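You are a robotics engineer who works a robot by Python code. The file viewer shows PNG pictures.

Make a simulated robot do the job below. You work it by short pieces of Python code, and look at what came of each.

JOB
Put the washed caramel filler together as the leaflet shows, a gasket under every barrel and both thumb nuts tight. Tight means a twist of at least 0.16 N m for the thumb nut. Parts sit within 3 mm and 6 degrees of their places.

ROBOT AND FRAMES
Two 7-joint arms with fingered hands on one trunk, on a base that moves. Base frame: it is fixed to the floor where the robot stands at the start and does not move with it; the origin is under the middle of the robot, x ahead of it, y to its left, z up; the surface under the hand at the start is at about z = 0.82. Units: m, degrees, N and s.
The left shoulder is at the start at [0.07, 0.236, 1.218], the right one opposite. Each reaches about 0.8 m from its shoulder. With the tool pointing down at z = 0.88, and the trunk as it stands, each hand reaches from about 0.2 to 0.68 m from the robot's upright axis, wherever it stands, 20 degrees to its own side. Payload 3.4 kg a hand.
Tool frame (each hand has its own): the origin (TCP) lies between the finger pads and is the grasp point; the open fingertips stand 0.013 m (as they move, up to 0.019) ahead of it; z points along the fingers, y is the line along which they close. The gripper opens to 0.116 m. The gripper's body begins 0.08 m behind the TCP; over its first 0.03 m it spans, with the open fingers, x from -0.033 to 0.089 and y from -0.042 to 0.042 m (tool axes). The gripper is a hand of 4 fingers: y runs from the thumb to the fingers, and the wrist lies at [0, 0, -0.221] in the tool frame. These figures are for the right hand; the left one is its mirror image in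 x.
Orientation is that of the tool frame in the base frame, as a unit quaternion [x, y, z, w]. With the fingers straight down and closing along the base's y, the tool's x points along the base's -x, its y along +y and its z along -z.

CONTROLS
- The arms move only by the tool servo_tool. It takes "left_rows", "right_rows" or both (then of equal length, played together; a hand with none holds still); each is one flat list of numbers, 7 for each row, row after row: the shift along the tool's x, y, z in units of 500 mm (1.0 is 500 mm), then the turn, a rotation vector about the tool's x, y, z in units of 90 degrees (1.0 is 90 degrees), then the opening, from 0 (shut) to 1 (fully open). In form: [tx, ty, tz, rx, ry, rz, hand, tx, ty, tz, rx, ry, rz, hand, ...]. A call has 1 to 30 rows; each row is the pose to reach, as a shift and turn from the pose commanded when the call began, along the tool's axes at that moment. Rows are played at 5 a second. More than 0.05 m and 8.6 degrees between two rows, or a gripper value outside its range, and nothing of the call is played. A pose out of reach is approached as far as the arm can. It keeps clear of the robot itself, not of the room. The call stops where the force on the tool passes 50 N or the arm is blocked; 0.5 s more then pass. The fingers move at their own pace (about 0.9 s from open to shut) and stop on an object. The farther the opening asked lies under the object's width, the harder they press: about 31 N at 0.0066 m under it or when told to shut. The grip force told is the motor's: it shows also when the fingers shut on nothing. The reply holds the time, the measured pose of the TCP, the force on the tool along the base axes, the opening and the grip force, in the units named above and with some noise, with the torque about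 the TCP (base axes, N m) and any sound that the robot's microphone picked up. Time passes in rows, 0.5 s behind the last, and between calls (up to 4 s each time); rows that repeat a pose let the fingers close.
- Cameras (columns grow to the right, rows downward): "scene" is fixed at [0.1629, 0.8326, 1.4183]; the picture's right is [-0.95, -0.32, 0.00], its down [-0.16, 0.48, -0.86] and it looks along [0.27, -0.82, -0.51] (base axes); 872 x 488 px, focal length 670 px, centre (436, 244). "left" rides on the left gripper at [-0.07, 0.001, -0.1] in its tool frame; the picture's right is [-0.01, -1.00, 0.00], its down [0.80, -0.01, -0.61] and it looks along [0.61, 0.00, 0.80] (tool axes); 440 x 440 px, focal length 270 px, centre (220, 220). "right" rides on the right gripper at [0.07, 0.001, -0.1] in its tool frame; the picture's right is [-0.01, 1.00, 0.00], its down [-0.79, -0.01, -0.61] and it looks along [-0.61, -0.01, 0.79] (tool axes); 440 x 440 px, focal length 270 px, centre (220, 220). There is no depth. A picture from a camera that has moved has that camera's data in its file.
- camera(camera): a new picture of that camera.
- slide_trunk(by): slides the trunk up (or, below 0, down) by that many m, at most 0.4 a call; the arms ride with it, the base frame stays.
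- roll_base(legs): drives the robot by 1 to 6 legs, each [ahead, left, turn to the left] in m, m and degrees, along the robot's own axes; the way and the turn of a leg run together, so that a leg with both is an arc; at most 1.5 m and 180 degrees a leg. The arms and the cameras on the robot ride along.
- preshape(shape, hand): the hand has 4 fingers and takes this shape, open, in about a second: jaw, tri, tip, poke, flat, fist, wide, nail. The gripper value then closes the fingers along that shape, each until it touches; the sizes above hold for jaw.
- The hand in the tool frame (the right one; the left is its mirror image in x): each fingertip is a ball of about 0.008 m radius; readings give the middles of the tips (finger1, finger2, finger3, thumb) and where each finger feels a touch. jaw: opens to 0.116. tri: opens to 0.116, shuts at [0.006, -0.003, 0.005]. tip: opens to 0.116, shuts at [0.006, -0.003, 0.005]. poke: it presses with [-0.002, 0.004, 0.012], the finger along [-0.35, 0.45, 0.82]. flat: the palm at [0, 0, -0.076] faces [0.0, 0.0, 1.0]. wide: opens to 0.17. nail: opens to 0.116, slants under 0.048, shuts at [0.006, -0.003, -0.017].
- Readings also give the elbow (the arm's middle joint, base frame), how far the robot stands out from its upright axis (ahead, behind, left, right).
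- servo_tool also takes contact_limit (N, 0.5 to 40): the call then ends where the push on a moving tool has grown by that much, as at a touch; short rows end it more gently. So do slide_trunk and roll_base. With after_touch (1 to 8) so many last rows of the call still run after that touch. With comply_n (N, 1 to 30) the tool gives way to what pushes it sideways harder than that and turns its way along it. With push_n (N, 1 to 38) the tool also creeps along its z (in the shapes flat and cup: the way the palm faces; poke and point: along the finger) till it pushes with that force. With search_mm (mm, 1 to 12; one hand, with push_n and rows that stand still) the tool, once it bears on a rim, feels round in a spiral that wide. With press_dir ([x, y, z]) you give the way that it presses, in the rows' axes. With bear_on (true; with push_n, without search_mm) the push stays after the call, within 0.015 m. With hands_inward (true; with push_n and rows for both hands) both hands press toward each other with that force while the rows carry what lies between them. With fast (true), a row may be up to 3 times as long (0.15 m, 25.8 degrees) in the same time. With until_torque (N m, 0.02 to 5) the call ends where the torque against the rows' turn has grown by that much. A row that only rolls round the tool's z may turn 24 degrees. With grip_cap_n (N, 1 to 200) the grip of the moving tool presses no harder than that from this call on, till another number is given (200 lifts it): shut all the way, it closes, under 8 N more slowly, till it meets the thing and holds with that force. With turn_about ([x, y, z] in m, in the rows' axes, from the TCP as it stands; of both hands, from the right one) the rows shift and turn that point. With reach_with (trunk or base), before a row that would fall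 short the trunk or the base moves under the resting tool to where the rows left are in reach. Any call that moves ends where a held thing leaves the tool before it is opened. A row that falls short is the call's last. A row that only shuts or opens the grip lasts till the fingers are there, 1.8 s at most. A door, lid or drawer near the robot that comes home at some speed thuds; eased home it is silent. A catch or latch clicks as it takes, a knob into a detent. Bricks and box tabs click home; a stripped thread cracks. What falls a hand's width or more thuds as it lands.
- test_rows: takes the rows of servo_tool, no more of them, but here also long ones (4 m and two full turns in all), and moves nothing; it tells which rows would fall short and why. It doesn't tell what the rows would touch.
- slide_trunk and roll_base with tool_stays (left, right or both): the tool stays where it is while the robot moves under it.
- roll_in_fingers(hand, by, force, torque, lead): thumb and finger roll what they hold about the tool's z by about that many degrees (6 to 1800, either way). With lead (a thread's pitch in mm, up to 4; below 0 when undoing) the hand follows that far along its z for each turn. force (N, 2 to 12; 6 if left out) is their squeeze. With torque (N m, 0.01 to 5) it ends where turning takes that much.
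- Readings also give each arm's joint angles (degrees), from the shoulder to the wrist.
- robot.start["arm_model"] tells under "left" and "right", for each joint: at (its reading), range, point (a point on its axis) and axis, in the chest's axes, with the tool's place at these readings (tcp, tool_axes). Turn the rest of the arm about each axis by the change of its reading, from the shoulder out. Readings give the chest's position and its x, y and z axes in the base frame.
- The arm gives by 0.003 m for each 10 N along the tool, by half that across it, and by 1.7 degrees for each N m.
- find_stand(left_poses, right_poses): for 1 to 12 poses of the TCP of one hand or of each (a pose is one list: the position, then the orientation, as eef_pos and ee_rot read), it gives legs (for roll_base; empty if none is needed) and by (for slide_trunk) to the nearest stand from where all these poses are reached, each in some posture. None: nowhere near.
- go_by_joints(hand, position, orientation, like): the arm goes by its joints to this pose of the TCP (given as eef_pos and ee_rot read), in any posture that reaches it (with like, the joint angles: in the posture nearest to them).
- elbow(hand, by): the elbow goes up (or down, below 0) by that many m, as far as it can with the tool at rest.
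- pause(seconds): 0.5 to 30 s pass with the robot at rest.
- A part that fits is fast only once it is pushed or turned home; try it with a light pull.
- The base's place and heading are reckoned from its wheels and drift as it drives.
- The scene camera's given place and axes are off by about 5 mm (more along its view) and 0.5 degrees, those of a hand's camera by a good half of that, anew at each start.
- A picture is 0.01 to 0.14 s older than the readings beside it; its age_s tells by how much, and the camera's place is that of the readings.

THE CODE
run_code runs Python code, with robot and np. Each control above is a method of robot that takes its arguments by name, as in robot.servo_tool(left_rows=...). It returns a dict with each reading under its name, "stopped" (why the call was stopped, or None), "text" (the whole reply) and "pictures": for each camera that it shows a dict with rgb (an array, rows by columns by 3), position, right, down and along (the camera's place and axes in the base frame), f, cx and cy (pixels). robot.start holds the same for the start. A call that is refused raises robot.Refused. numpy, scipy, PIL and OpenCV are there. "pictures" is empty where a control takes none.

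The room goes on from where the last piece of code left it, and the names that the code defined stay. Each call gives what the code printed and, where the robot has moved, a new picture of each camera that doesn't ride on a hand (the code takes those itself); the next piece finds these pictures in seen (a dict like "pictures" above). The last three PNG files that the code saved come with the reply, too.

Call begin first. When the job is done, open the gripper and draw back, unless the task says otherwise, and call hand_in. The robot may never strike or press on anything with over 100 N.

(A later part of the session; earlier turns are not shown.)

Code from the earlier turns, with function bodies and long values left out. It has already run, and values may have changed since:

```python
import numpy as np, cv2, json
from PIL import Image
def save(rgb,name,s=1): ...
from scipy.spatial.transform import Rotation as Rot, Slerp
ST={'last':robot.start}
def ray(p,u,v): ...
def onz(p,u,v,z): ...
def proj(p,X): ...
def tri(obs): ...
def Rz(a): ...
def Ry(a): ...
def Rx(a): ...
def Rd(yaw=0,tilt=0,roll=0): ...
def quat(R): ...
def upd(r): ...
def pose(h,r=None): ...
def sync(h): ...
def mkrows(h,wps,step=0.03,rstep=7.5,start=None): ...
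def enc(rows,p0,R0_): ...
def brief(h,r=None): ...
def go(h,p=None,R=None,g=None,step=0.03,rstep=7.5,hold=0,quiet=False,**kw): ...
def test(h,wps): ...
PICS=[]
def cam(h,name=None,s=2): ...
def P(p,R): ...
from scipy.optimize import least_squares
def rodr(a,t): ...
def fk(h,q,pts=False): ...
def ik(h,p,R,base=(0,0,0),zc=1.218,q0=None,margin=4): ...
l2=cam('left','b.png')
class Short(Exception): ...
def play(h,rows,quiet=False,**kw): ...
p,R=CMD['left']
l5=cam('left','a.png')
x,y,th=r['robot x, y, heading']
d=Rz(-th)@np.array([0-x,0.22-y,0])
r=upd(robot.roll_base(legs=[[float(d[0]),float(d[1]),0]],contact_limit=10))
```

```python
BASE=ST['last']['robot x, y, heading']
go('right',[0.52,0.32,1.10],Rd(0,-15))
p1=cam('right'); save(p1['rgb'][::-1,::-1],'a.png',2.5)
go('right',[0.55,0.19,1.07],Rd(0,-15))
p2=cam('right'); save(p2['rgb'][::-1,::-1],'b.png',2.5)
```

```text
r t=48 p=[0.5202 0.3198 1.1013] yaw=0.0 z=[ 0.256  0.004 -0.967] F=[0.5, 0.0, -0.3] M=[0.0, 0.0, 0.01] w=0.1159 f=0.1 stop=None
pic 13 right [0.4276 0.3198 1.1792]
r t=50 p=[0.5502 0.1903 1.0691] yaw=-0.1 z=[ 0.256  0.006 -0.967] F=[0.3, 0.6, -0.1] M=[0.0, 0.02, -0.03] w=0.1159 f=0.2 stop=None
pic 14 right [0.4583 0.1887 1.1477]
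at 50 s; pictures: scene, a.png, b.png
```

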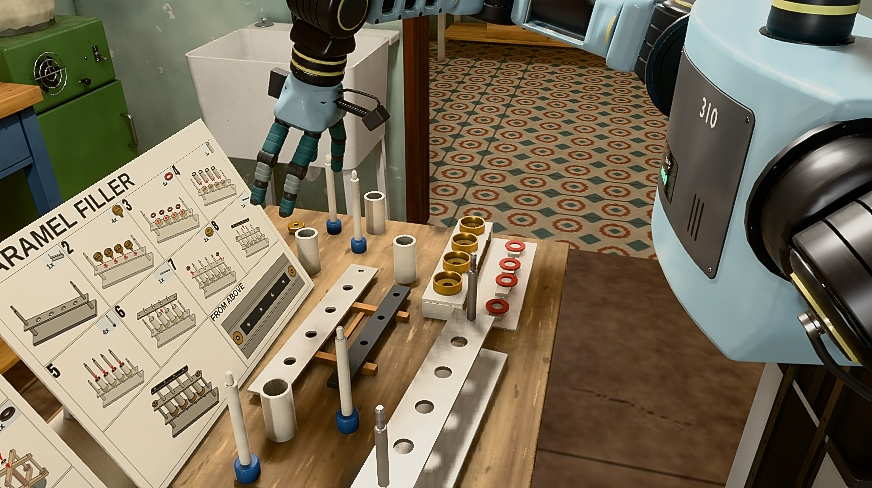

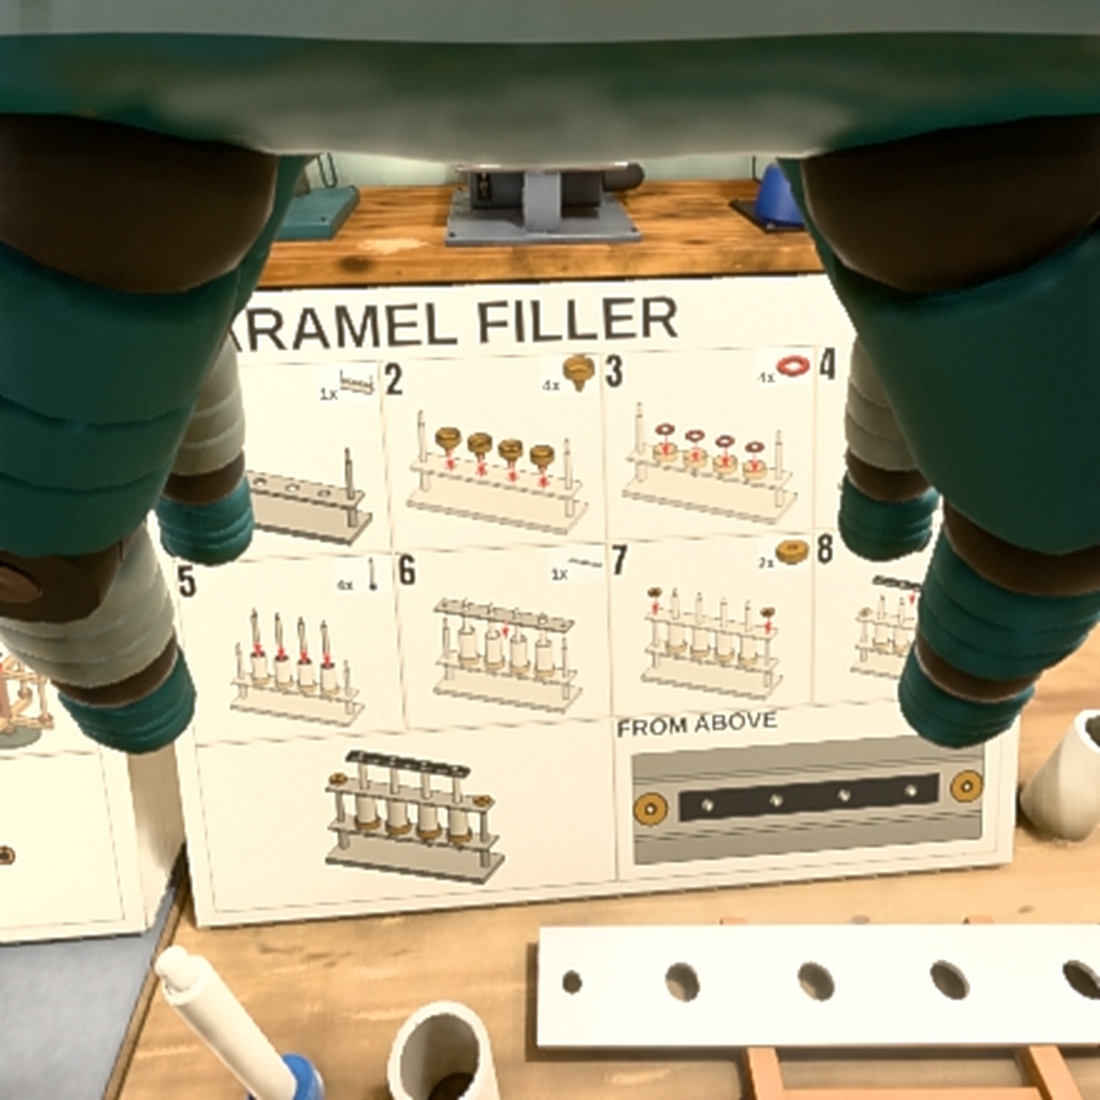

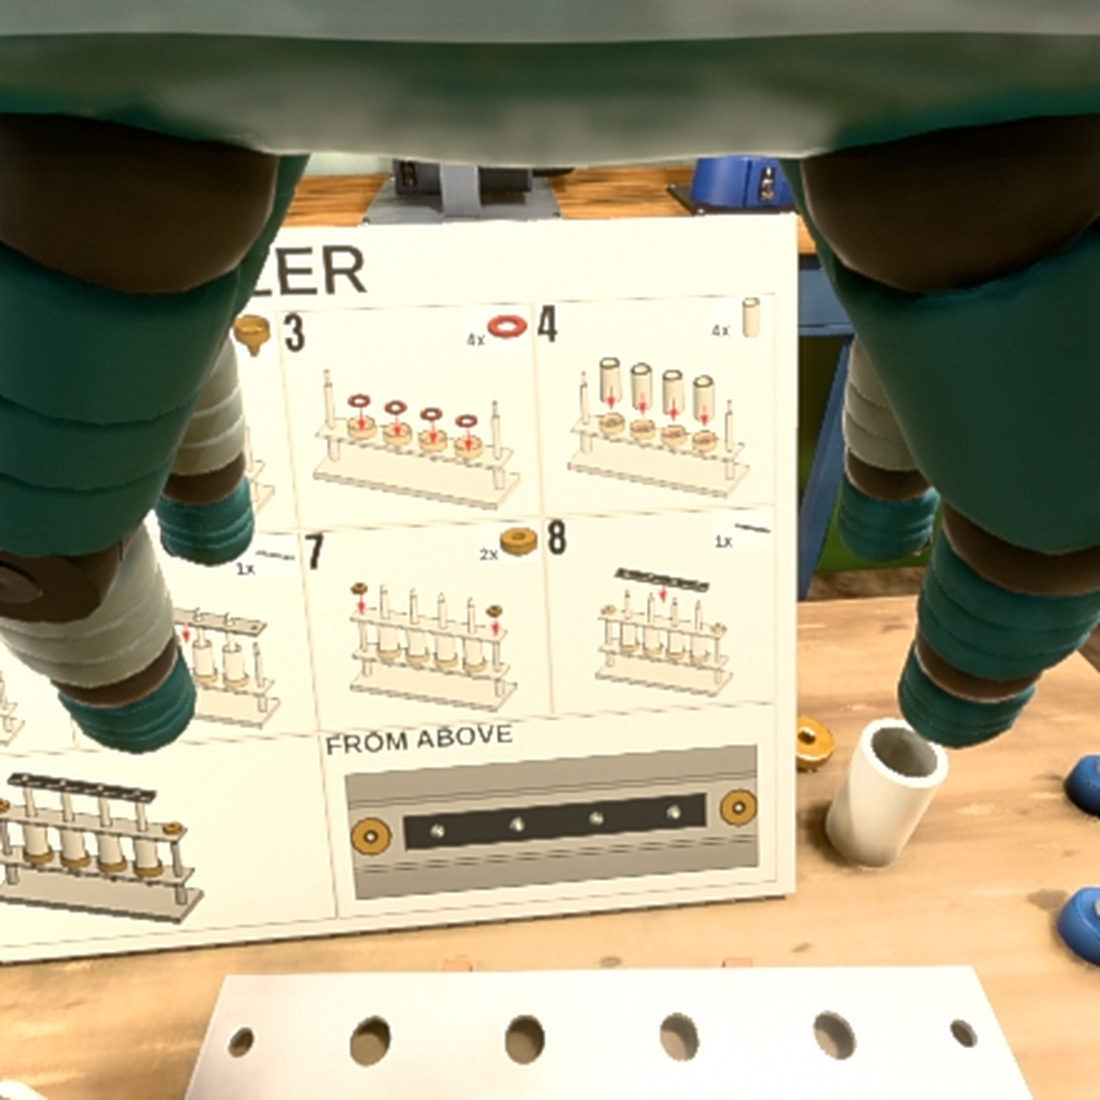

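```python
CAL=[]
def snap(h='right',name=None,s=2,wait=0.5):
    if wait: upd(robot.pause(seconds=wait))
    return cam(h,name,s)
views=[([0.50,0.165,1.06],0,5),([0.46,0.165,0.97],0,5),([0.49,0.14,0.98],45,5),([0.51,0.12,0.97],90,5),([0.51,0.16,1.03],90,15),([0.53,0.14,1.03],130,10),([0.48,0.19,1.04],-40,10),([0.50,0.20,1.04],-80,10)]
q=ST['last']['right_joint angles']
for p,y,t in views:
    q,e=ik('right',p,Rd(y,t),BASE,q0=q); print(np.round(q),round(e,2))
```

```text
[ 98.  46. -89.  97. 101. -98. -22.] 0.0
[ 90.  50. -95. 109.  93. -87. -16.] 0.0
[ 91.  50. -95. 104.  92. -91. -66.] 0.0
[  91.   52.  -97.  103.   88.  -89. -113.] 0.0
[  98.   37.  -96.   95.   92. -103. -108.] 0.0
[  98.   47.  -95.  102.   87.  -95. -150.] 0.0
[ 106.   46. -103.  101.  110.  -84.   17.] 0.0
[ 109.   47. -106.  102.  107.  -77.   57.] 0.0
at 50 s; pictures: none, as the robot has not moved
```

```python
def mont(ps,name,cols=3,s=1.0):
    ims=[p['rgb'] if isinstance(p,dict) else p for p in ps]
    while len(ims)%cols: ims.append(np.zeros_like(ims[0]))
    save(np.vstack([np.hstack(ims[i:i+cols]) for i in range(0,len(ims),cols)]),name,s)
for i,(p,y,t) in enumerate(views):
    if i==6: go('right',[0.50,0.17,1.05],Rd(40,10),quiet=True)
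    go('right',p,Rd(y,t),quiet=True); CAL.append(snap())
mont(CAL,'a.png',3,1.2)
```

```text
pic 15 right [0.44   0.1636 1.1659]
pic 16 right [0.3996 0.1647 1.075 ]
pic 17 right [0.4471 0.097  1.084 ]
pic 18 right [0.5083 0.0571 1.0748]
pic 19 right [0.5085 0.1158 1.1428]
pic 20 right [0.5633 0.099  1.1401]
pic 21 right [0.4411 0.2203 1.1492]
pic 22 right [0.4932 0.2483 1.1495]
at 70 s; pictures: scene, a.png
```

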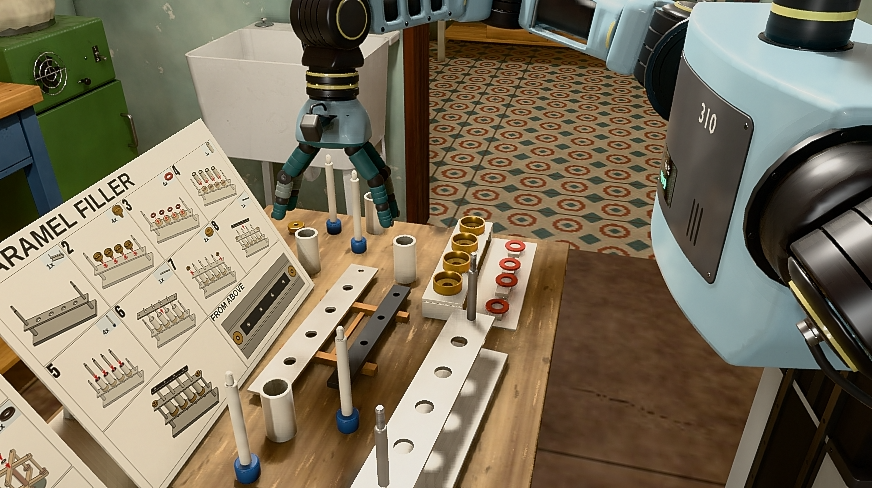

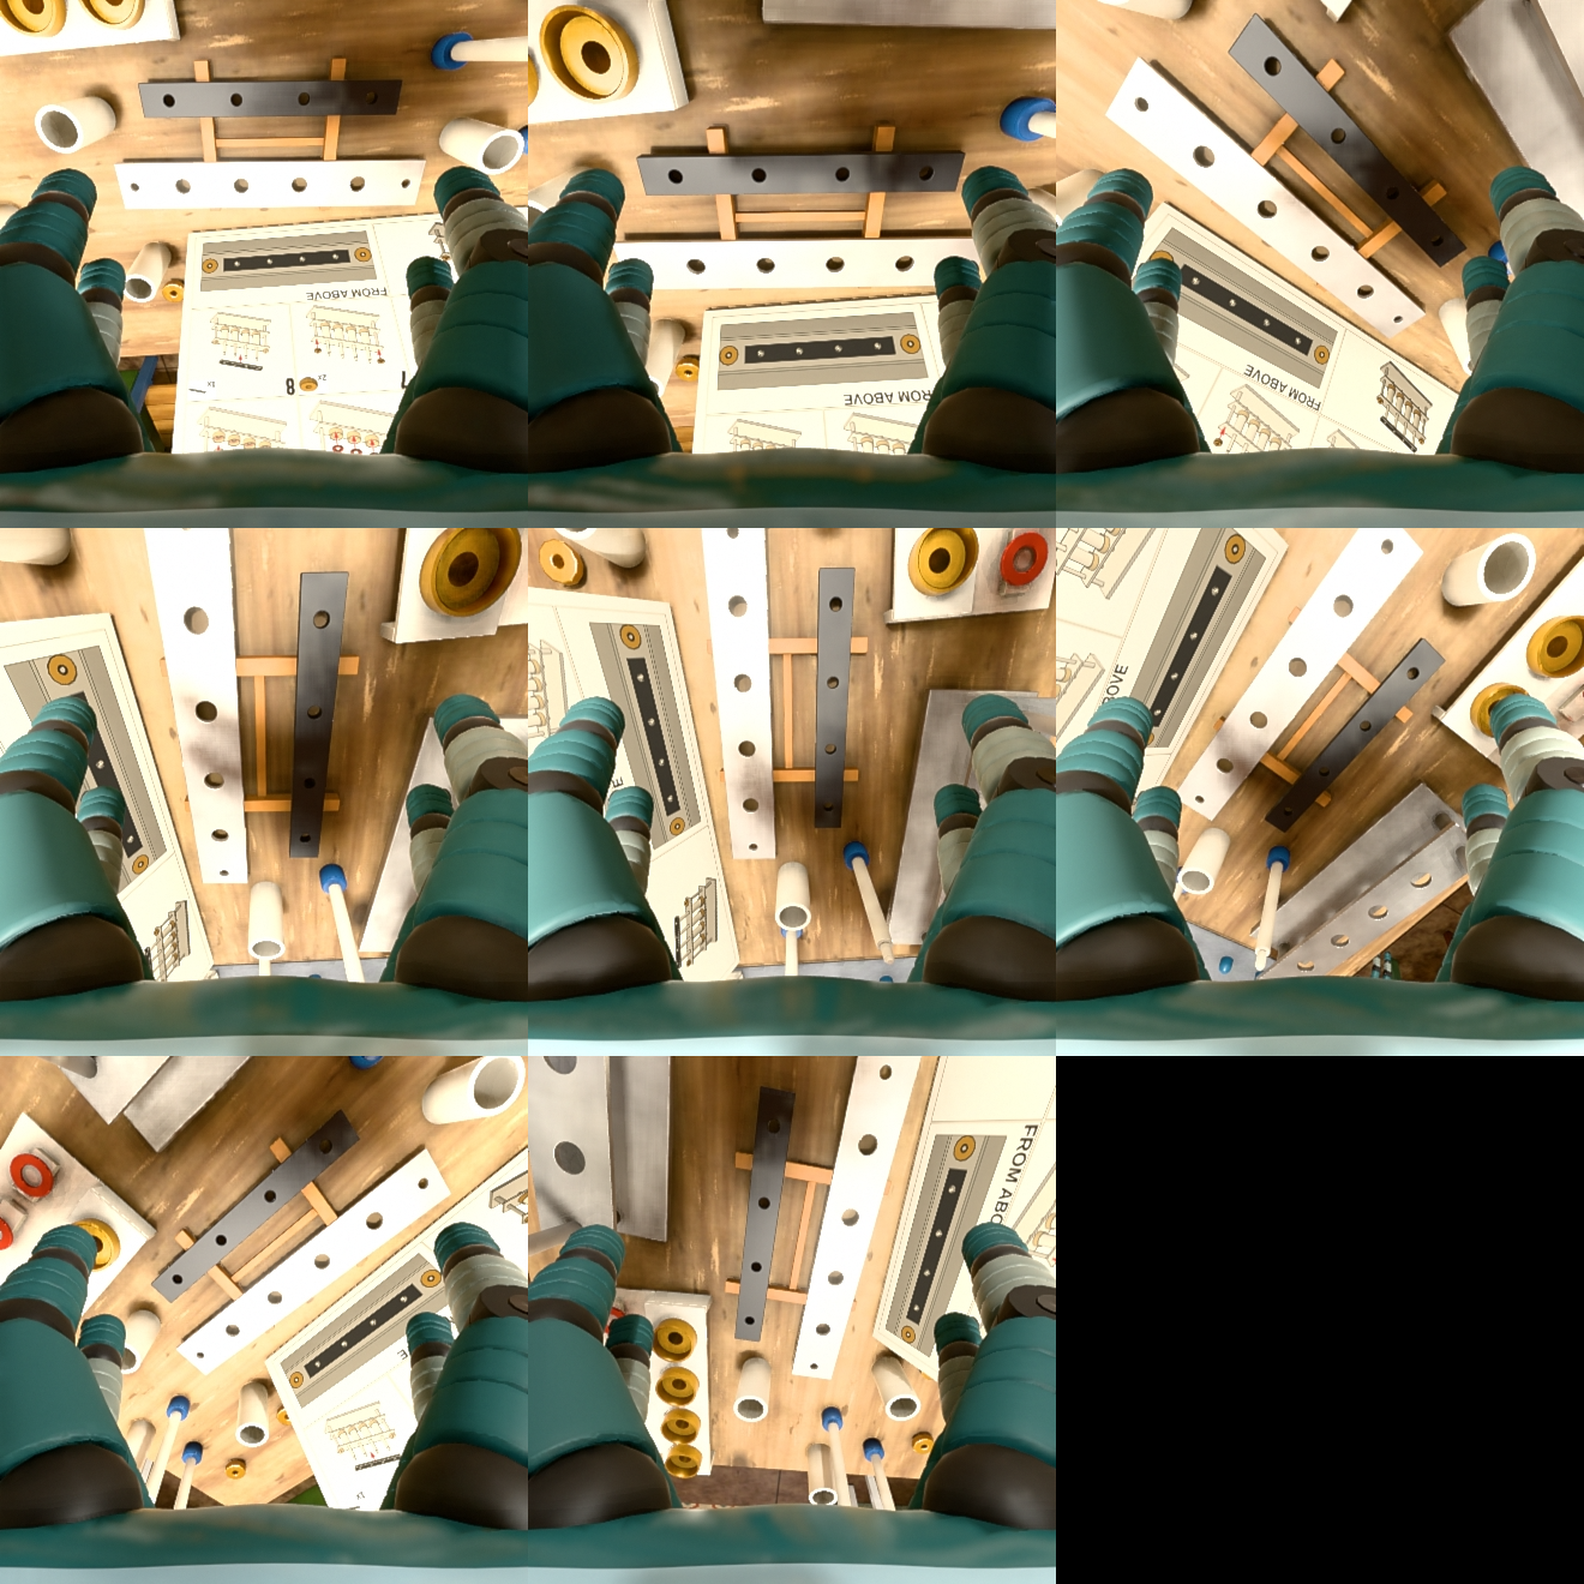

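```python
from scipy.ndimage import map_coordinates, gaussian_filter1d
DELTA={'right':np.zeros(6),'left':np.zeros(6),'scene':np.zeros(6)}
def cc(p,d=None):
    d=DELTA[p['cam']] if d is None else d
    M=np.stack([p['right'],p['down'],p['along']],1); U,_,Vt=np.linalg.svd(M); M=U@Vt
    M2=M@Rot.from_rotvec(d[3:6]).as_matrix()
    q=dict(p); q['position']=np.array(p['position'])+M@d[:3]; q['right'],q['down'],q['along']=M2.T
    if len(d)>6: q['f']=p['f']*(1+d[6])
    return q
def sample(img,uv):
    return np.stack([map_coordinates(img[...,c].astype(float),[uv[...,1]-0.5,uv[...,0]-0.5],order=1,mode='nearest') for c in range(img.shape[2])],-1)
def rect(p,c,half=0.04,res=0.0002,marks=()):
    # top view: up = +x, left = +y
    q=cc(p); half=np.broadcast_to(half,2)
    ax=np.arange(half[0],-half[0],-res)-res/2; ay=np.arange(half[1],-half[1],-res)-res/2
    X=np.stack(np.broadcast_arrays(c[0]+ax[:,None],c[1]+ay[None,:],c[2]),-1)
    uv=proj(q,X).astype(np.float32)-0.5
    im=cv2.remap(np.ascontiguousarray(p['rgb']),uv[...,0],uv[...,1],cv2.INTER_CUBIC)
    for (m,r) in marks:
        for t in np.linspace(0,2*np.pi,40,endpoint=False):
            u=(half[1]-(m[1]+r*np.sin(t)-c[1]))/res; v=(half[0]-(m[0]+r*np.cos(t)-c[0]))/res
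            cv2.circle(im,(int(u),int(v)),1,(0,255,0),-1)
    return im
def fitcirc(p,c,r,w=0.003,sign=1,feat=None,ang=None,fixr=False,iters=3,n=72):
    q=cc(p); c=np.array(c,float); feat=feat or (lambda x:x.mean(-1))
    th=np.radians(np.linspace(*(ang or (0,360)),n,endpoint=False)); dirs=np.stack([np.cos(th),np.sin(th),0*th],-1)
    for it in range(iters):
        rs=np.linspace(max(r-w,0.0003),r+w,61)
        X=c+dirs[:,None,:]*rs[None,:,None]; uv=proj(q,X)
        I=feat(sample(p['rgb'],uv)); G=gaussian_filter1d(I,3,axis=1,order=1,mode='nearest')
        G=G*sign if sign else np.abs(G)
        k=G.argmax(1); s=G.max(1)
        ok=(k>1)&(k<59)&(s>0.25*np.percentile(s,75))&(uv.min((1,2))>0)&(uv[...,0].max(1)<p['rgb'].shape[1])&(uv[...,1].max(1)<p['rgb'].shape[0])
        if ok.sum()<10: return None
        E=(c+dirs*rs[k][:,None])[ok,:2]
        f=lambda x:(np.linalg.norm(E-x[:2],axis=1)-(r if fixr else x[2]))*1000
        sol=least_squares(f,np.r_[c[:2],r],loss='cauchy',f_scale=0.25,x_scale=0.001)
        c[:2]=sol.x[:2]
        if not fixr: r=sol.x[2]
        w=max(w*0.6,0.0015)
    return dict(c=c,r=r,uv=proj(q,c),inl=float((np.abs(sol.fun)<0.45).sum()/n))
man={'p0':[(0,135,187),(4,733-528,531-528),(6,200,1355-1056)],'p1':[(0,183,186),(3,196,619-528),(7,823-528,1329-1056)],'p2':[(0,241,185),(3,206,711-528),(7,836-528,1278-1056)],'p3':[(0,299,184),(3,214,780-528),(7,850-528,1217-1056)],'p4':[(0,357,183),(3,219,834-528),(7,868-528,1144-1056)],'p5':[(0,405,184),(3,224,872-528),(7,885-528,1072-1056)],
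'b1':[(0,168,100),(3,321,619-528),(7,750-528,1321-1056)],'b2':[(0,236,99),(3,314,712-528),(7,756-528,1267-1056)],'b3':[(0,304,98),(3,310,783-528),(7,764-528,1203-1056)],'b4':[(0,371,98),(3,306,838-528),(7,773-528,1125-1056)]}
LM={}
for k,o in man.items():
    X,res=tri([(CAL[i],u/1.2,v/1.2) for i,u,v in o]); LM[k]=X; print(k,X,res)
RAD={k:(0.0045 if k in('p0','p5') else 0.007 if k[0]=='p' else 0.005) for k in LM}
def detect(pics,LM,w):
    obs=[]
    for i,p in enumerate(pics):
        for k,X in LM.items():
            f=fitcirc(p,X,RAD[k],w=w)
            if f and f['inl']>0.7 and abs(f['r']-RAD[k])<0.0015: obs.append((i,k,f['uv'],f['r'],f['inl']))
    return obs
def ba(pics,obs,LM,nd=6):
    keys=list(LM)
    def f(x):
        d=x[:nd]; L=dict(zip(keys,x[nd:].reshape(-1,3))); Q=[cc(p,d) for p in pics]
        return np.r_[np.concatenate([proj(Q[i],L[k])-uv for i,k,uv,*_ in obs]),d[:3]/0.004*0.3,d[3:6]/0.007*0.3]
    s=least_squares(f,np.r_[np.zeros(nd),np.concatenate([LM[k] for k in keys])],loss='soft_l1',f_scale=0.5,x_scale=0.001)
    return s.x[:nd],dict(zip(keys,s.x[nd:].reshape(-1,3))),s.fun[:-6].reshape(-1,2)
for it in range(3):
    obs=detect(CAL,LM,0.004 if it==0 else 0.0025)
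    d,LM,res=ba(CAL,obs,LM); DELTA['right']=d
    print(len(obs),d[:3]*1000,np.degrees(d[3:]),np.sqrt((res**2).mean()))
for k in LM: print(k,LM[k],np.median([o[3] for o in obs if o[1]==k]),len([o for o in obs if o[1]==k]))
for i in range(8): print(i,np.round(np.mean([r for r,o in zip(res,obs) if o[0]==i],0),2),np.round(np.std([r for r,o in zip(res,obs) if o[0]==i],0),2))
d7,_,res7=ba(CAL,obs,LM,7); print(d7,np.sqrt((res7**2).mean()))
```

```text
p0 [0.5569 0.0202 0.8179] [array([-1. , -0.5]), array([-0.2,  1.2]), array([0.3, 0.1])]
p1 [0.5557 0.0765 0.8239] [array([0.4, 0.6]), array([-0.5, -0.5]), array([-0.8, -0.1])]
p2 [0.5552 0.1399 0.8264] [array([0.7, 1.2]), array([-0.3, -0.7]), array([-1.4, -0.1])]
p3 [0.5546 0.2023 0.8267] [array([0.9, 1.2]), array([-0.1, -0.7]), array([-1.3,  0.2])]
p4 [0.555  0.2649 0.8257] [array([0.9, 1.6]), array([ 0.5, -0.8]), array([-1.4,  0.4])]
p5 [0.5544 0.3155 0.8287] [array([1.1, 0.7]), array([-0.1, -0.5]), array([-1.3,  1. ])]
b1 [0.4718 0.0767 0.8321] [array([0.9, 1. ]), array([-1. , -0.6]), array([-1.4,  0.1])]
b2 [0.4716 0.1395 0.8326] [array([0.9, 1.1]), array([-0.4, -0.6]), array([-1.2,  0.2])]
b3 [0.4712 0.2021 0.834 ] [array([0.9, 1.2]), array([-0.9, -0.6]), array([-1.9,  0.3])]
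b4 [0.4712 0.2642 0.8341] [array([1.6, 0.6]), array([-0.9, -0.6]), array([-1.7,  1.1])]
65 [-6.525   9.1732 -3.17  ] [0.4041 1.2398 0.0254] 0.5514010330051087
69 [-6.573   8.7809 -3.2019] [ 0.3562  1.2653 -0.0824] 0.5440155541102241
69 [-6.5679  8.778  -3.1989] [ 0.356   1.2646 -0.0842] 0.543949261529967
p0 [0.5552 0.0318 0.8452] 0.004150919542352828 5
p1 [0.5544 0.0815 0.8462] 0.007620455089545551 8
p2 [0.5535 0.1411 0.847 ] 0.007666923168307698 8
p3 [0.5528 0.2007 0.8471] 0.007792409229600755 7
p4 [0.5524 0.2607 0.8465] 0.007841989628062939 8
p5 [0.5523 0.3111 0.8454] 0.004371987182240951 7
b1 [0.4748 0.0806 0.8519] 0.0050485213520149366 8
b2 [0.4741 0.14   0.8522] 0.0051242940366294275 8
b3 [0.4733 0.1995 0.853 ] 0.005073506468095602 8
b4 [0.4726 0.2593 0.853 ] 0.0049542427568592794 2
0 [ 0.11 -0.04] [0.49 0.15]
1 [ 0.07 -0.12] [0.2  0.19]
2 [-0.41  0.08] [0.16 0.2 ]
3 [-0.17  0.15] [0.24 0.15]
4 [0.07 0.31] [0.25 0.4 ]
5 [ 0.95 -0.32] [0.43 0.32]
6 [0.39 0.44] [0.21 0.19]
7 [-1.18 -0.51] [0.25 0.31]
[-0.0065  0.009  -0.0051  0.0074  0.0213 -0.0011  0.0081] 0.5408369809743467
at 70 s; pictures: none, as the robot has not moved
```

```python
def cc2(p,d,e):
    q=cc(p,d); tp,tR=p['tool']; w=tp+tR@np.array([0,0,-0.221])
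    E=Rot.from_rotvec(e).as_matrix()
    q['position']=w+E@(q['position']-w)
    for k in('right','down','along'): q[k]=E@q[k]
    return q
def ba2(pics,obs,LM):
    keys=list(LM)
    def f(x):
        d=x[:6]; e=x[6:9]; L=dict(zip(keys,x[9:].reshape(-1,3))); Q=[cc2(p,d,e) for p in pics]
        return np.r_[np.concatenate([proj(Q[i],L[k])-uv for i,k,uv,*_ in obs]),d[:3]/0.003*0.5,d[3:6]/0.005*0.5,e/0.02*0.5]
    s=least_squares(f,np.r_[np.zeros(9),np.concatenate([LM[k] for k in keys])],x_scale=0.001)
    return s.x[:9],dict(zip(keys,s.x[9:].reshape(-1,3))),s.fun[:-9].reshape(-1,2)
x,L2,res=ba2(CAL,obs,LM)
print(x[:3]*1000,np.degrees(x[3:]),np.sqrt((res**2).mean()))
for k in L2: print(k,L2[k])
for i in range(8): print(i,np.round(np.mean([r for r,o in zip(res,obs) if o[0]==i],0),2),np.round(np.std([r for r,o in zip(res,obs) if o[0]==i],0),2))
for p in CAL:
    tp,tR=p['tool']; print(tR.T@(p['position']-tp),tR.T@p['along'],tR.T@p['right'],p['age_s'])
```

```text
[-4.0383  6.475  -0.2577] [0.1334 0.7834 0.0124 0.1844 0.7534 0.    ] 0.5191436809721729
p0 [0.5487 0.0342 0.8443]
p1 [0.5486 0.0831 0.8441]
p2 [0.5481 0.1424 0.8446]
p3 [0.5477 0.2017 0.8451]
p4 [0.5475 0.2611 0.8447]
p5 [0.5475 0.311  0.8444]
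b1 [0.4696 0.0826 0.8505]
b2 [0.4693 0.1417 0.8508]
b3 [0.4688 0.201  0.8515]
b4 [0.4685 0.26   0.8521]
0 [0.08 0.03] [0.5  0.21]
1 [-0.04 -0.26] [0.15 0.13]
2 [-0.44 -0.02] [0.14 0.22]
3 [-0.06  0.41] [0.14 0.28]
4 [-0.21  0.39] [0.18 0.29]
5 [ 0.81 -0.48] [0.2  0.28]
6 [0.71 0.59] [0.13 0.1 ]
7 [-0.82 -0.57] [0.16 0.2 ]
[ 0.0702  0.0001 -0.1004] [-0.6089 -0.0042  0.7933] [-0.0066  0.9999  0.0002] 0.128
[ 0.0701  0.0003 -0.0996] [-0.6081 -0.0047  0.7939] [-0.0057  0.9999  0.0016] 0.128
[ 0.0706  0.0009 -0.0983] [-0.6073 -0.0054  0.7945] [-0.0097  1.     -0.0007] 0.128
[ 0.0705  0.0008 -0.1014] [-0.6075 -0.0044  0.7944] [-0.0071  0.9999  0.0001] 0.128
[ 0.0708  0.0012 -0.0979] [-0.6073 -0.0063  0.7945] [-0.0075  0.9999  0.0022] 0.111
[ 0.0689  0.0001 -0.1011] [-0.6053 -0.007   0.7959] [-0.0091  1.      0.0018] 0.111
[ 0.0699 -0.0002 -0.0992] [-0.6062 -0.0048  0.7952] [-0.0077  1.      0.0001] 0.11
[ 0.0691 -0.0001 -0.0994] [-0.6072 -0.0061  0.7946] [-0.0106  0.9999 -0.0002] 0.11
at 70 s; pictures: none, as the robot has not moved
```

```python
for p,(cp,y,t) in zip(CAL,views):
    tp,tR=p['tool']; R=Rd(y,t)
    M=np.stack([p['right'],p['down'],p['along']],1)
    print('tool-cmd',np.round((tp-cp)*1000,1),np.round(np.degrees(Rot.from_matrix(tR@R.T).as_rotvec()),2),' cam in cmd',np.round(R.T@(p['position']-cp)*1000,1),R.T@p['along'],R.T@p['right'])
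for i in range(4):
    r=upd(robot.pause(seconds=2)); pp=robot.camera(camera='right')['pictures']['right']; print(r['right_eef_pos'],r['right_ee_rot'],pp['position'],r['right_joint angles'],r['chest position'])
```

```text
tool-cmd [ 0.7 -1.2 -0.5] [ 0.22  0.27 -0.12]  cam in cmd [  69.    -1.4 -100.3] [-0.6051 -0.0021  0.7962] [-0.0084  0.9999 -0.0038]
tool-cmd [ 0.5 -0.2 -0.5] [ 0.33  0.16 -0.24]  cam in cmd [ 69.3  -0.3 -99.3] [-0.6058 -0.0021  0.7956] [-0.0094  0.9999 -0.0045]
tool-cmd [ 1.1  0.1 -0.2] [ 0.1   0.25 -0.15]  cam in cmd [ 69.6  -0.1 -98.3] [-0.6058 -0.0031  0.7956] [-0.012   0.9999 -0.0052]
tool-cmd [-0.6 -0.9 -2. ] [ 0.3  -0.01 -0.24]  cam in cmd [ 71.8   1.7 -98.9] [-0.6116 -0.0068  0.7912] [-0.0113  0.9999 -0.0001]
tool-cmd [-0.3 -1.2 -0.1] [-0.03  0.06 -0.17]  cam in cmd [ 71.9   1.5 -97.5] [-0.6068 -0.0065  0.7948] [-0.0101  0.9999  0.0004]
tool-cmd [ 0.6 -1.9 -1.1] [ 0.24  0.27 -0.1 ]  cam in cmd [ 71.1   0.8 -99.3] [-0.6102 -0.007   0.7922] [-0.0107  1.      0.0006]
tool-cmd [ 0.5 -2.3 -0.8] [0.12 0.2  0.22]  cam in cmd [ 67.5  -1.8 -99. ] [-0.603  -0.0036  0.7976] [-0.004   1.      0.0015]
tool-cmd [ 2.  -1.7 -0.4] [0.01 0.17 0.2 ]  cam in cmd [ 67.    1.7 -99.4] [-0.6067 -0.0071  0.7949] [-0.0077  1.      0.0032]
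[0.502, 0.1983, 1.0396] [0.639, 0.764, 0.055, -0.068] [0.4932 0.2483 1.1495] [100.9, 48.6, -95.8, 102.8, 103.0, -82.3, 58.6] [0.0022, 0.2248, 1.2141]
[0.502, 0.1983, 1.0396] [0.639, 0.764, 0.055, -0.068] [0.4932 0.2483 1.1495] [100.9, 48.6, -95.8, 102.8, 103.0, -82.3, 58.6] [0.0022, 0.2248, 1.2141]
[0.502, 0.1983, 1.0396] [0.639, 0.764, 0.055, -0.068] [0.4932 0.2483 1.1495] [100.9, 48.6, -95.8, 102.8, 103.0, -82.3, 58.6] [0.0022, 0.2248, 1.2141]
[0.502, 0.1983, 1.0396] [0.639, 0.764, 0.055, -0.068] [0.4932 0.2483 1.1495] [100.9, 48.6, -95.8, 102.8, 103.0, -82.3, 58.6] [0.0022, 0.2248, 1.2141]
at 78 s; pictures: scene
```

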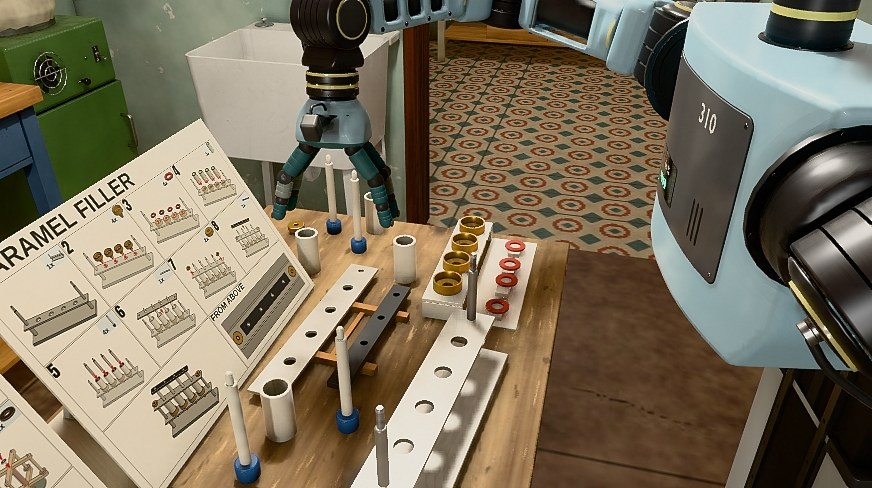

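```python
def camtool(ps):
    P_=[];Ms=[]
    for p in ps:
        tp,tR=p['tool']; P_.append(tR.T@(p['position']-tp)); M=np.stack([p['right'],p['down'],p['along']],1); Ms.append(tR.T@M)
    return np.mean(P_,0),Rot.from_matrix(np.array(Ms)).mean().as_matrix()
CT=camtool([p for p in PICS if p['cam']=='right']); print(CT)
def intool(p,d=None):
    q=dict(p); q['position']=CT[0]; q['right'],q['down'],q['along']=CT[1].T
    return cc(q,d)
def overlay(p,tips,d,s=2):
    im=np.array(Image.fromarray(p['rgb']).resize((440*s,440*s),Image.LANCZOS)); q=intool(p,d)
    for t in tips:
        v=np.array(t)-q['position']; n=np.linalg.norm(v); v/=n; a=np.cross(v,[0,1,0]); a/=np.linalg.norm(a); b=np.cross(v,a)
        for th in np.linspace(0,2*np.pi,36):
            uv=proj(q,np.array(t)+0.008*(a*np.cos(th)+b*np.sin(th)))*s; cv2.circle(im,(int(uv[0]),int(uv[1])),1,(255,0,0),-1)
    return im
go('right',[0.50,0.17,1.05],Rd(0,0),quiet=True)
FP=[]
for g in (1,0.45,0.15,0.0):
    go('right',g=g,hold=2); p=snap(); p['tips']=ST['last']['right_fingertips']; FP.append(p); print(p['tips'])
mont([overlay(p,p['tips'],np.zeros(6)) for p in FP],'a.png',2)
```

```text
(array([ 0.0697,  0.0002, -0.0995]), array([[-0.008 , -0.7951, -0.6064],
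       [ 1.    , -0.0061, -0.0053],
       [ 0.0005, -0.6064,  0.7952]]))
r t=82 p=[0.5004 0.1693 1.0489] yaw=-0.2 z=[ 0.     0.002 -1.   ] F=[0.0, -0.5, 0.2] M=[-0.03, 0.01, 0.01] w=0.1159 f=0.1 stop=None
pic 23 right [0.4304 0.1685 1.1491]
[[0.0198, 0.0667, 0.0049], [-0.0193, 0.0664, 0.0048], [-0.0193, -0.0659, 0.0051], [0.0187, -0.0659, 0.005]]
r t=84 p=[0.5004 0.1693 1.0489] yaw=-0.2 z=[ 0.     0.002 -1.   ] F=[-0.9, -0.5, 0.3] M=[-0.02, 0.0, 0.01] w=0.0516 f=0.0 stop=None
pic 24 right [0.4304 0.1685 1.1491]
[[0.0191, 0.0345, 0.0052], [-0.0188, 0.0336, 0.0055], [-0.0192, -0.0343, 0.004], [0.019, -0.0339, 0.0053]]
r t=86 p=[0.5004 0.1693 1.0489] yaw=-0.2 z=[ 0.     0.002 -1.   ] F=[0.6, -0.8, 0.6] M=[0.01, -0.01, -0.01] w=0.0168 f=0.2 stop=None
pic 25 right [0.4304 0.1685 1.1491]
[[0.0184, 0.0154, 0.0049], [-0.0193, 0.0161, 0.0053], [-0.0193, -0.016, 0.0054], [0.0193, -0.0167, 0.0051]]
r t=88 p=[0.5004 0.1693 1.0489] yaw=-0.2 z=[ 0.     0.002 -1.   ] F=[-0.4, -0.4, 0.6] M=[0.03, 0.01, -0.05] w=0.0 f=30.9 stop=None
pic 26 right [0.4304 0.1685 1.1491]
[[0.0182, 0.0056, 0.0041], [-0.0186, 0.0053, 0.0044], [-0.0184, -0.0051, 0.0037], [0.019, -0.0039, 0.0024]]
at 88 s; pictures: scene, a.png
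```

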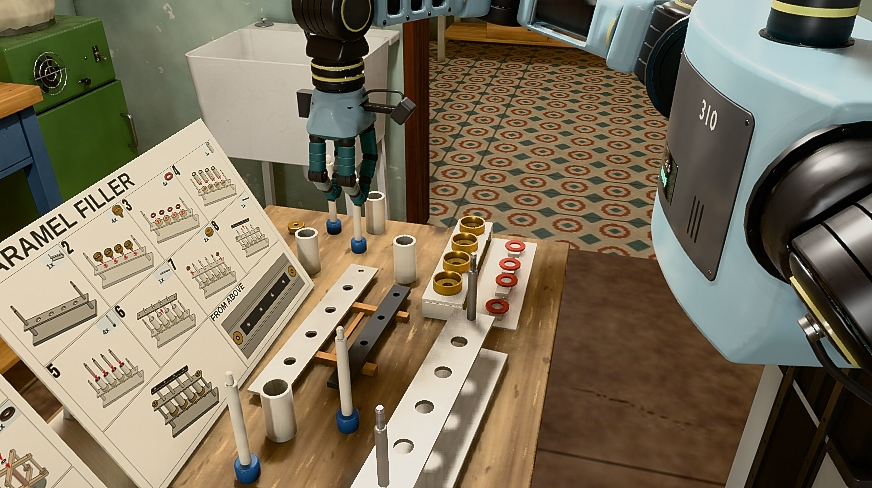

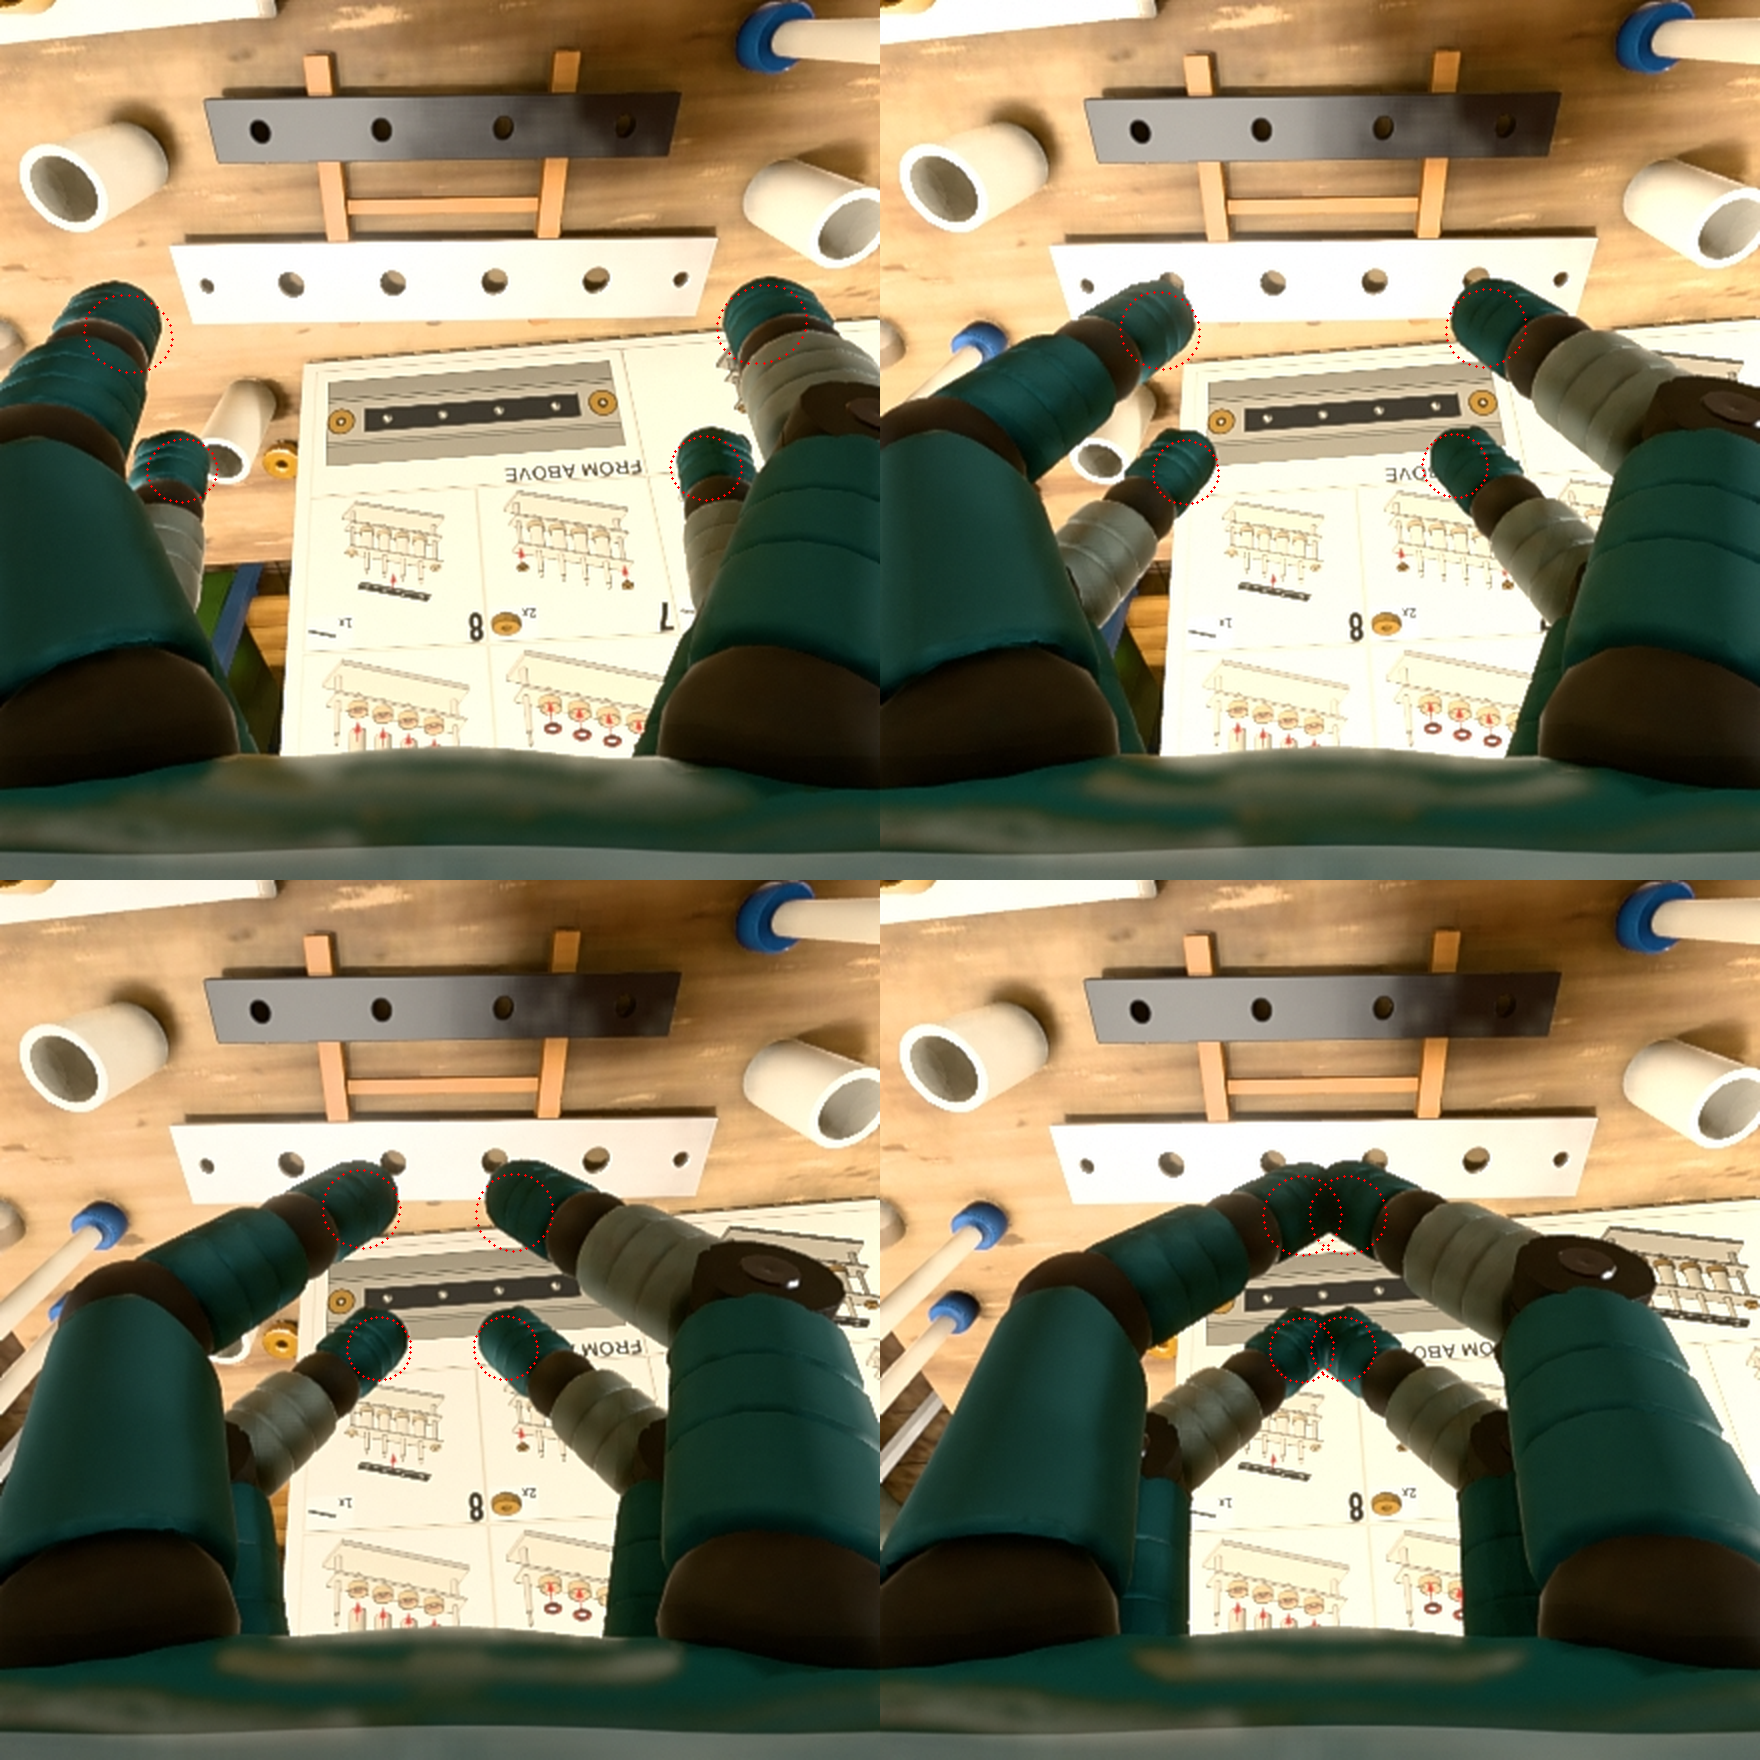

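```python
def tp_est(p):
    # tool pose from both noisy readings
    tp,tR=p['tool']; M=np.stack([p['right'],p['down'],p['along']],1)
    R2=M@CT[1].T; R=Rot.from_matrix(np.array([tR,R2])).mean().as_matrix()
    return (tp+np.array(p['position'])-R@CT[0])/2,R
def cc(p,d=None,e=None):
    if p['cam']!='right':
        d=DELTA[p['cam']] if d is None else d
        M=np.stack([p['right'],p['down'],p['along']],1); U,_,Vt=np.linalg.svd(M); M=U@Vt; pos=np.array(p['position'])
    else:
        d=DELTA['right'] if d is None else d
        if 'est' not in p: p['est']=tp_est(p)
        t,R=p['est']
        if e is None: e=p.get('e')
        if e is not None: t=t+e[:3]; R=Rot.from_rotvec(e[3:]).as_matrix()@R
        M=R@CT[1]; pos=t+R@CT[0]
    M2=M@Rot.from_rotvec(d[3:6]).as_matrix()
    q=dict(p); q['position']=pos+M@d[:3]; q['right'],q['down'],q['along']=M2.T
    if len(d)>6: q['f']=p['f']*(1+d[6])
    return q
def intool(p,d=None):
    q=dict(p); q['est']=(np.zeros(3),np.eye(3)); q['e']=None
    return cc(q,d)
def ba3(pics,obs,LM,nd=6,tipw=1.0,st=0.0005,sr=0.0015):
    keys=list(LM); n=len(pics); tips=np.array([[0.019,0,0.005],[-0.019,0,0.005]])
    t0=proj(intool(FP[0],np.zeros(6)),tips)+[0,-4]
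    def f(x):
        d=x[:nd]; E=x[nd:nd+6*n].reshape(n,6); L=dict(zip(keys,x[nd+6*n:].reshape(-1,3))); Q=[cc(p,d,e) for p,e in zip(pics,E)]
        return np.r_[np.concatenate([proj(Q[i],L[k])-uv for i,k,uv,*_ in obs])/0.25,d[:3]/0.003,d[3:6]/0.005,(E[:,:3]/st).ravel(),(E[:,3:]/sr).ravel(),((proj(intool(FP[0],d),tips)-t0)/[1,3]).ravel()*tipw]
    s=least_squares(f,np.r_[np.zeros(nd+6*n),np.concatenate([LM[k] for k in keys])],x_scale=0.001,loss='soft_l1',f_scale=2)
    cov=np.linalg.inv(s.jac.T@s.jac)
    return s.x[:nd],dict(zip(keys,s.x[nd+6*n:].reshape(-1,3))),s.fun[:2*len(obs)].reshape(-1,2)*0.25,s.x[nd:nd+6*n].reshape(n,6),np.sqrt(np.diag(cov))
for tw in (0,1):
    d,L2,res,E,sd=ba3(CAL,obs,LM,tipw=tw)
    print(d[:3]*1000,np.degrees(d[3:]),np.sqrt((res**2).mean()),sd[:6]*1000)
    print(np.round(E[:,:3]*1000,1),np.round(np.degrees(E[:,3:]),2))
    for k in L2: print(k,L2[k])
```

```text
[-1.0064  3.9252  1.1145] [-0.0325  0.1525  0.1324] 0.07434177169404388 [0.7064 1.3722 2.2743 1.9409 2.9255 4.3363]
[[ 0.1  0.4 -0.2]
 [ 0.  -0.2 -0.1]
 [ 0.2 -0.7 -0.1]
 [ 0.5  0.2  0.1]
 [-0.2  0.2  0.3]
 [-0.5 -0.5  0.1]
 [ 0.6  0.5  0.1]
 [-0.9  0.  -0.3]] [[ 0.05 -0.01 -0.07]
 [-0.03  0.01  0.01]
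 [-0.03 -0.02 -0.03]
 [-0.02 -0.03  0.01]
 [ 0.03  0.02  0.04]
 [-0.03  0.04  0.04]
 [ 0.04 -0.06  0.03]
 [ 0.02  0.08 -0.04]]
p0 [0.5535 0.0311 0.8408]
p1 [0.5535 0.0809 0.8408]
p2 [0.5535 0.1407 0.8406]
p3 [0.5535 0.2006 0.8404]
p4 [0.5536 0.2605 0.8402]
p5 [0.5537 0.3104 0.8403]
b1 [0.4738 0.0809 0.8455]
b2 [0.4739 0.1406 0.8452]
b3 [0.4738 0.2005 0.8456]
b4 [0.4738 0.2605 0.8456]
[-0.3666  2.5206  2.7968] [-0.0769  0.0374  0.197 ] 0.0756236154271285 [0.4526 0.9857 1.9523 1.8726 2.3414 4.1845]
[[ 0.   0.3 -0.1]
 [-0.1 -0.3 -0.1]
 [ 0.3 -0.8 -0.2]
 [ 0.6  0.2  0.1]
 [-0.1  0.5  0.2]
 [-0.5 -0.3  0.1]
 [ 0.6  0.4  0.2]
 [-0.9 -0.  -0.2]] [[ 0.05 -0.01 -0.07]
 [-0.03  0.02  0.01]
 [-0.03 -0.02 -0.02]
 [-0.03 -0.04  0.02]
 [ 0.05  0.02  0.04]
 [-0.03  0.05  0.04]
 [ 0.05 -0.07  0.01]
 [ 0.01  0.08 -0.04]]
p0 [0.5533 0.0309 0.8384]
p1 [0.5534 0.0807 0.8383]
p2 [0.5535 0.1406 0.8381]
p3 [0.5536 0.2006 0.8379]
p4 [0.5538 0.2606 0.8378]
p5 [0.554  0.3105 0.8379]
b1 [0.4736 0.0808 0.843 ]
b2 [0.4737 0.1407 0.8427]
b3 [0.4738 0.2007 0.8431]
b4 [0.4739 0.2607 0.843 ]
at 88 s; pictures: none, as the robot has not moved
```

```python
DELTA['right']=d
go('right',[0.5535,0.1706,0.95],Rd(90),g=0.15,quiet=True)
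go('right',[0.5535,0.1706,0.862],step=0.015)
r=go('right',[0.5535,0.1706,0.846],step=0.0007,contact_limit=2)
print(r['text'][r['text'].find('right_eef'):])
r=upd(robot.pause(seconds=1)); print(r['right_mean force'],r['right_eef_pos'],r.get('right_touch'))
p=snap('right','a.png',wait=0); print(tp_est(p)); TOUCHPIC=p
```

```text
r t=93 p=[0.5539 0.1688 0.8616] yaw=89.8 z=[-0.003  0.003 -1.   ] F=[0.0, 0.0, -0.1] M=[-0.01, 0.01, 0.01] w=0.0186 f=0.1 stop=None
r t=97 p=[0.5531 0.1696 0.8506] yaw=89.8 z=[-0.003  0.003 -1.   ] F=[0.0, -1.0, -0.9] M=[0.04, -0.01, 0.03] w=0.0187 f=0.0 stop=stopped in row 18 (right hand): the force on the tool changed by as much as was asked; the commanded pose now lies on the row's line, as far along as the tool got
right_eef_pos: [0.5531, 0.1696, 0.8506]
right_ee_rot: [-0.706, 0.708, 0.002, 0.0]
right_contact_force: [0.0, -1.0, -0.9]
right_moment: [0.04, -0.01, 0.03]
right_grip_width: 0.0187
right_finger_force: 0.0
right_shape: jaw
right_fingertips: [[0.0194, 0.0171, 0.0045], [-0.0189, 0.017, 0.004], [-0.0187, -0.0173, 0.004], [0.019, -0.0166, 0.0039]]
right_joint angles: [80.2, 38.2, -102.2, 82.4, 84.7, -70.8, -118.9]
right_elbow: [0.3882, -0.0652, 1.1731]
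right joints allow a turn about the tool's z of: [290.0, -50.0]
trunk travel left (down, up): [-0.726, 0.214]
robot x, y, heading: [0.0002, 0.2237, 15.4]
stands out: [0.58, 0.263, 0.542, 0.454]
chest position: [0.0021, 0.2242, 1.2199]
chest axes: [[0.9651, 0.262, -0.0013], [-0.262, 0.9651, -0.0003], [0.0012, 0.0006, 1.0]]
stops so far: 1, the hardest at 92 N
stopped in row 18 (right hand): the force on the tool changed by as much as was asked; the commanded pose now lies on the row's line, as far along as the tool got
[-0.28, 0.11, 1.08] [0.5542, 0.1701, 0.8502] [[0.0206, 0.0178, 0.0143], None, None, None]
pic 27 right [0.5542 0.0986 0.95  ]
(array([0.5543, 0.1694, 0.8505]), array([[-0.003 , -1.    , -0.0022],
       [-1.    ,  0.0029,  0.0033],
       [-0.0033,  0.0022, -1.    ]]))
at 98 s; pictures: scene, a.png
```

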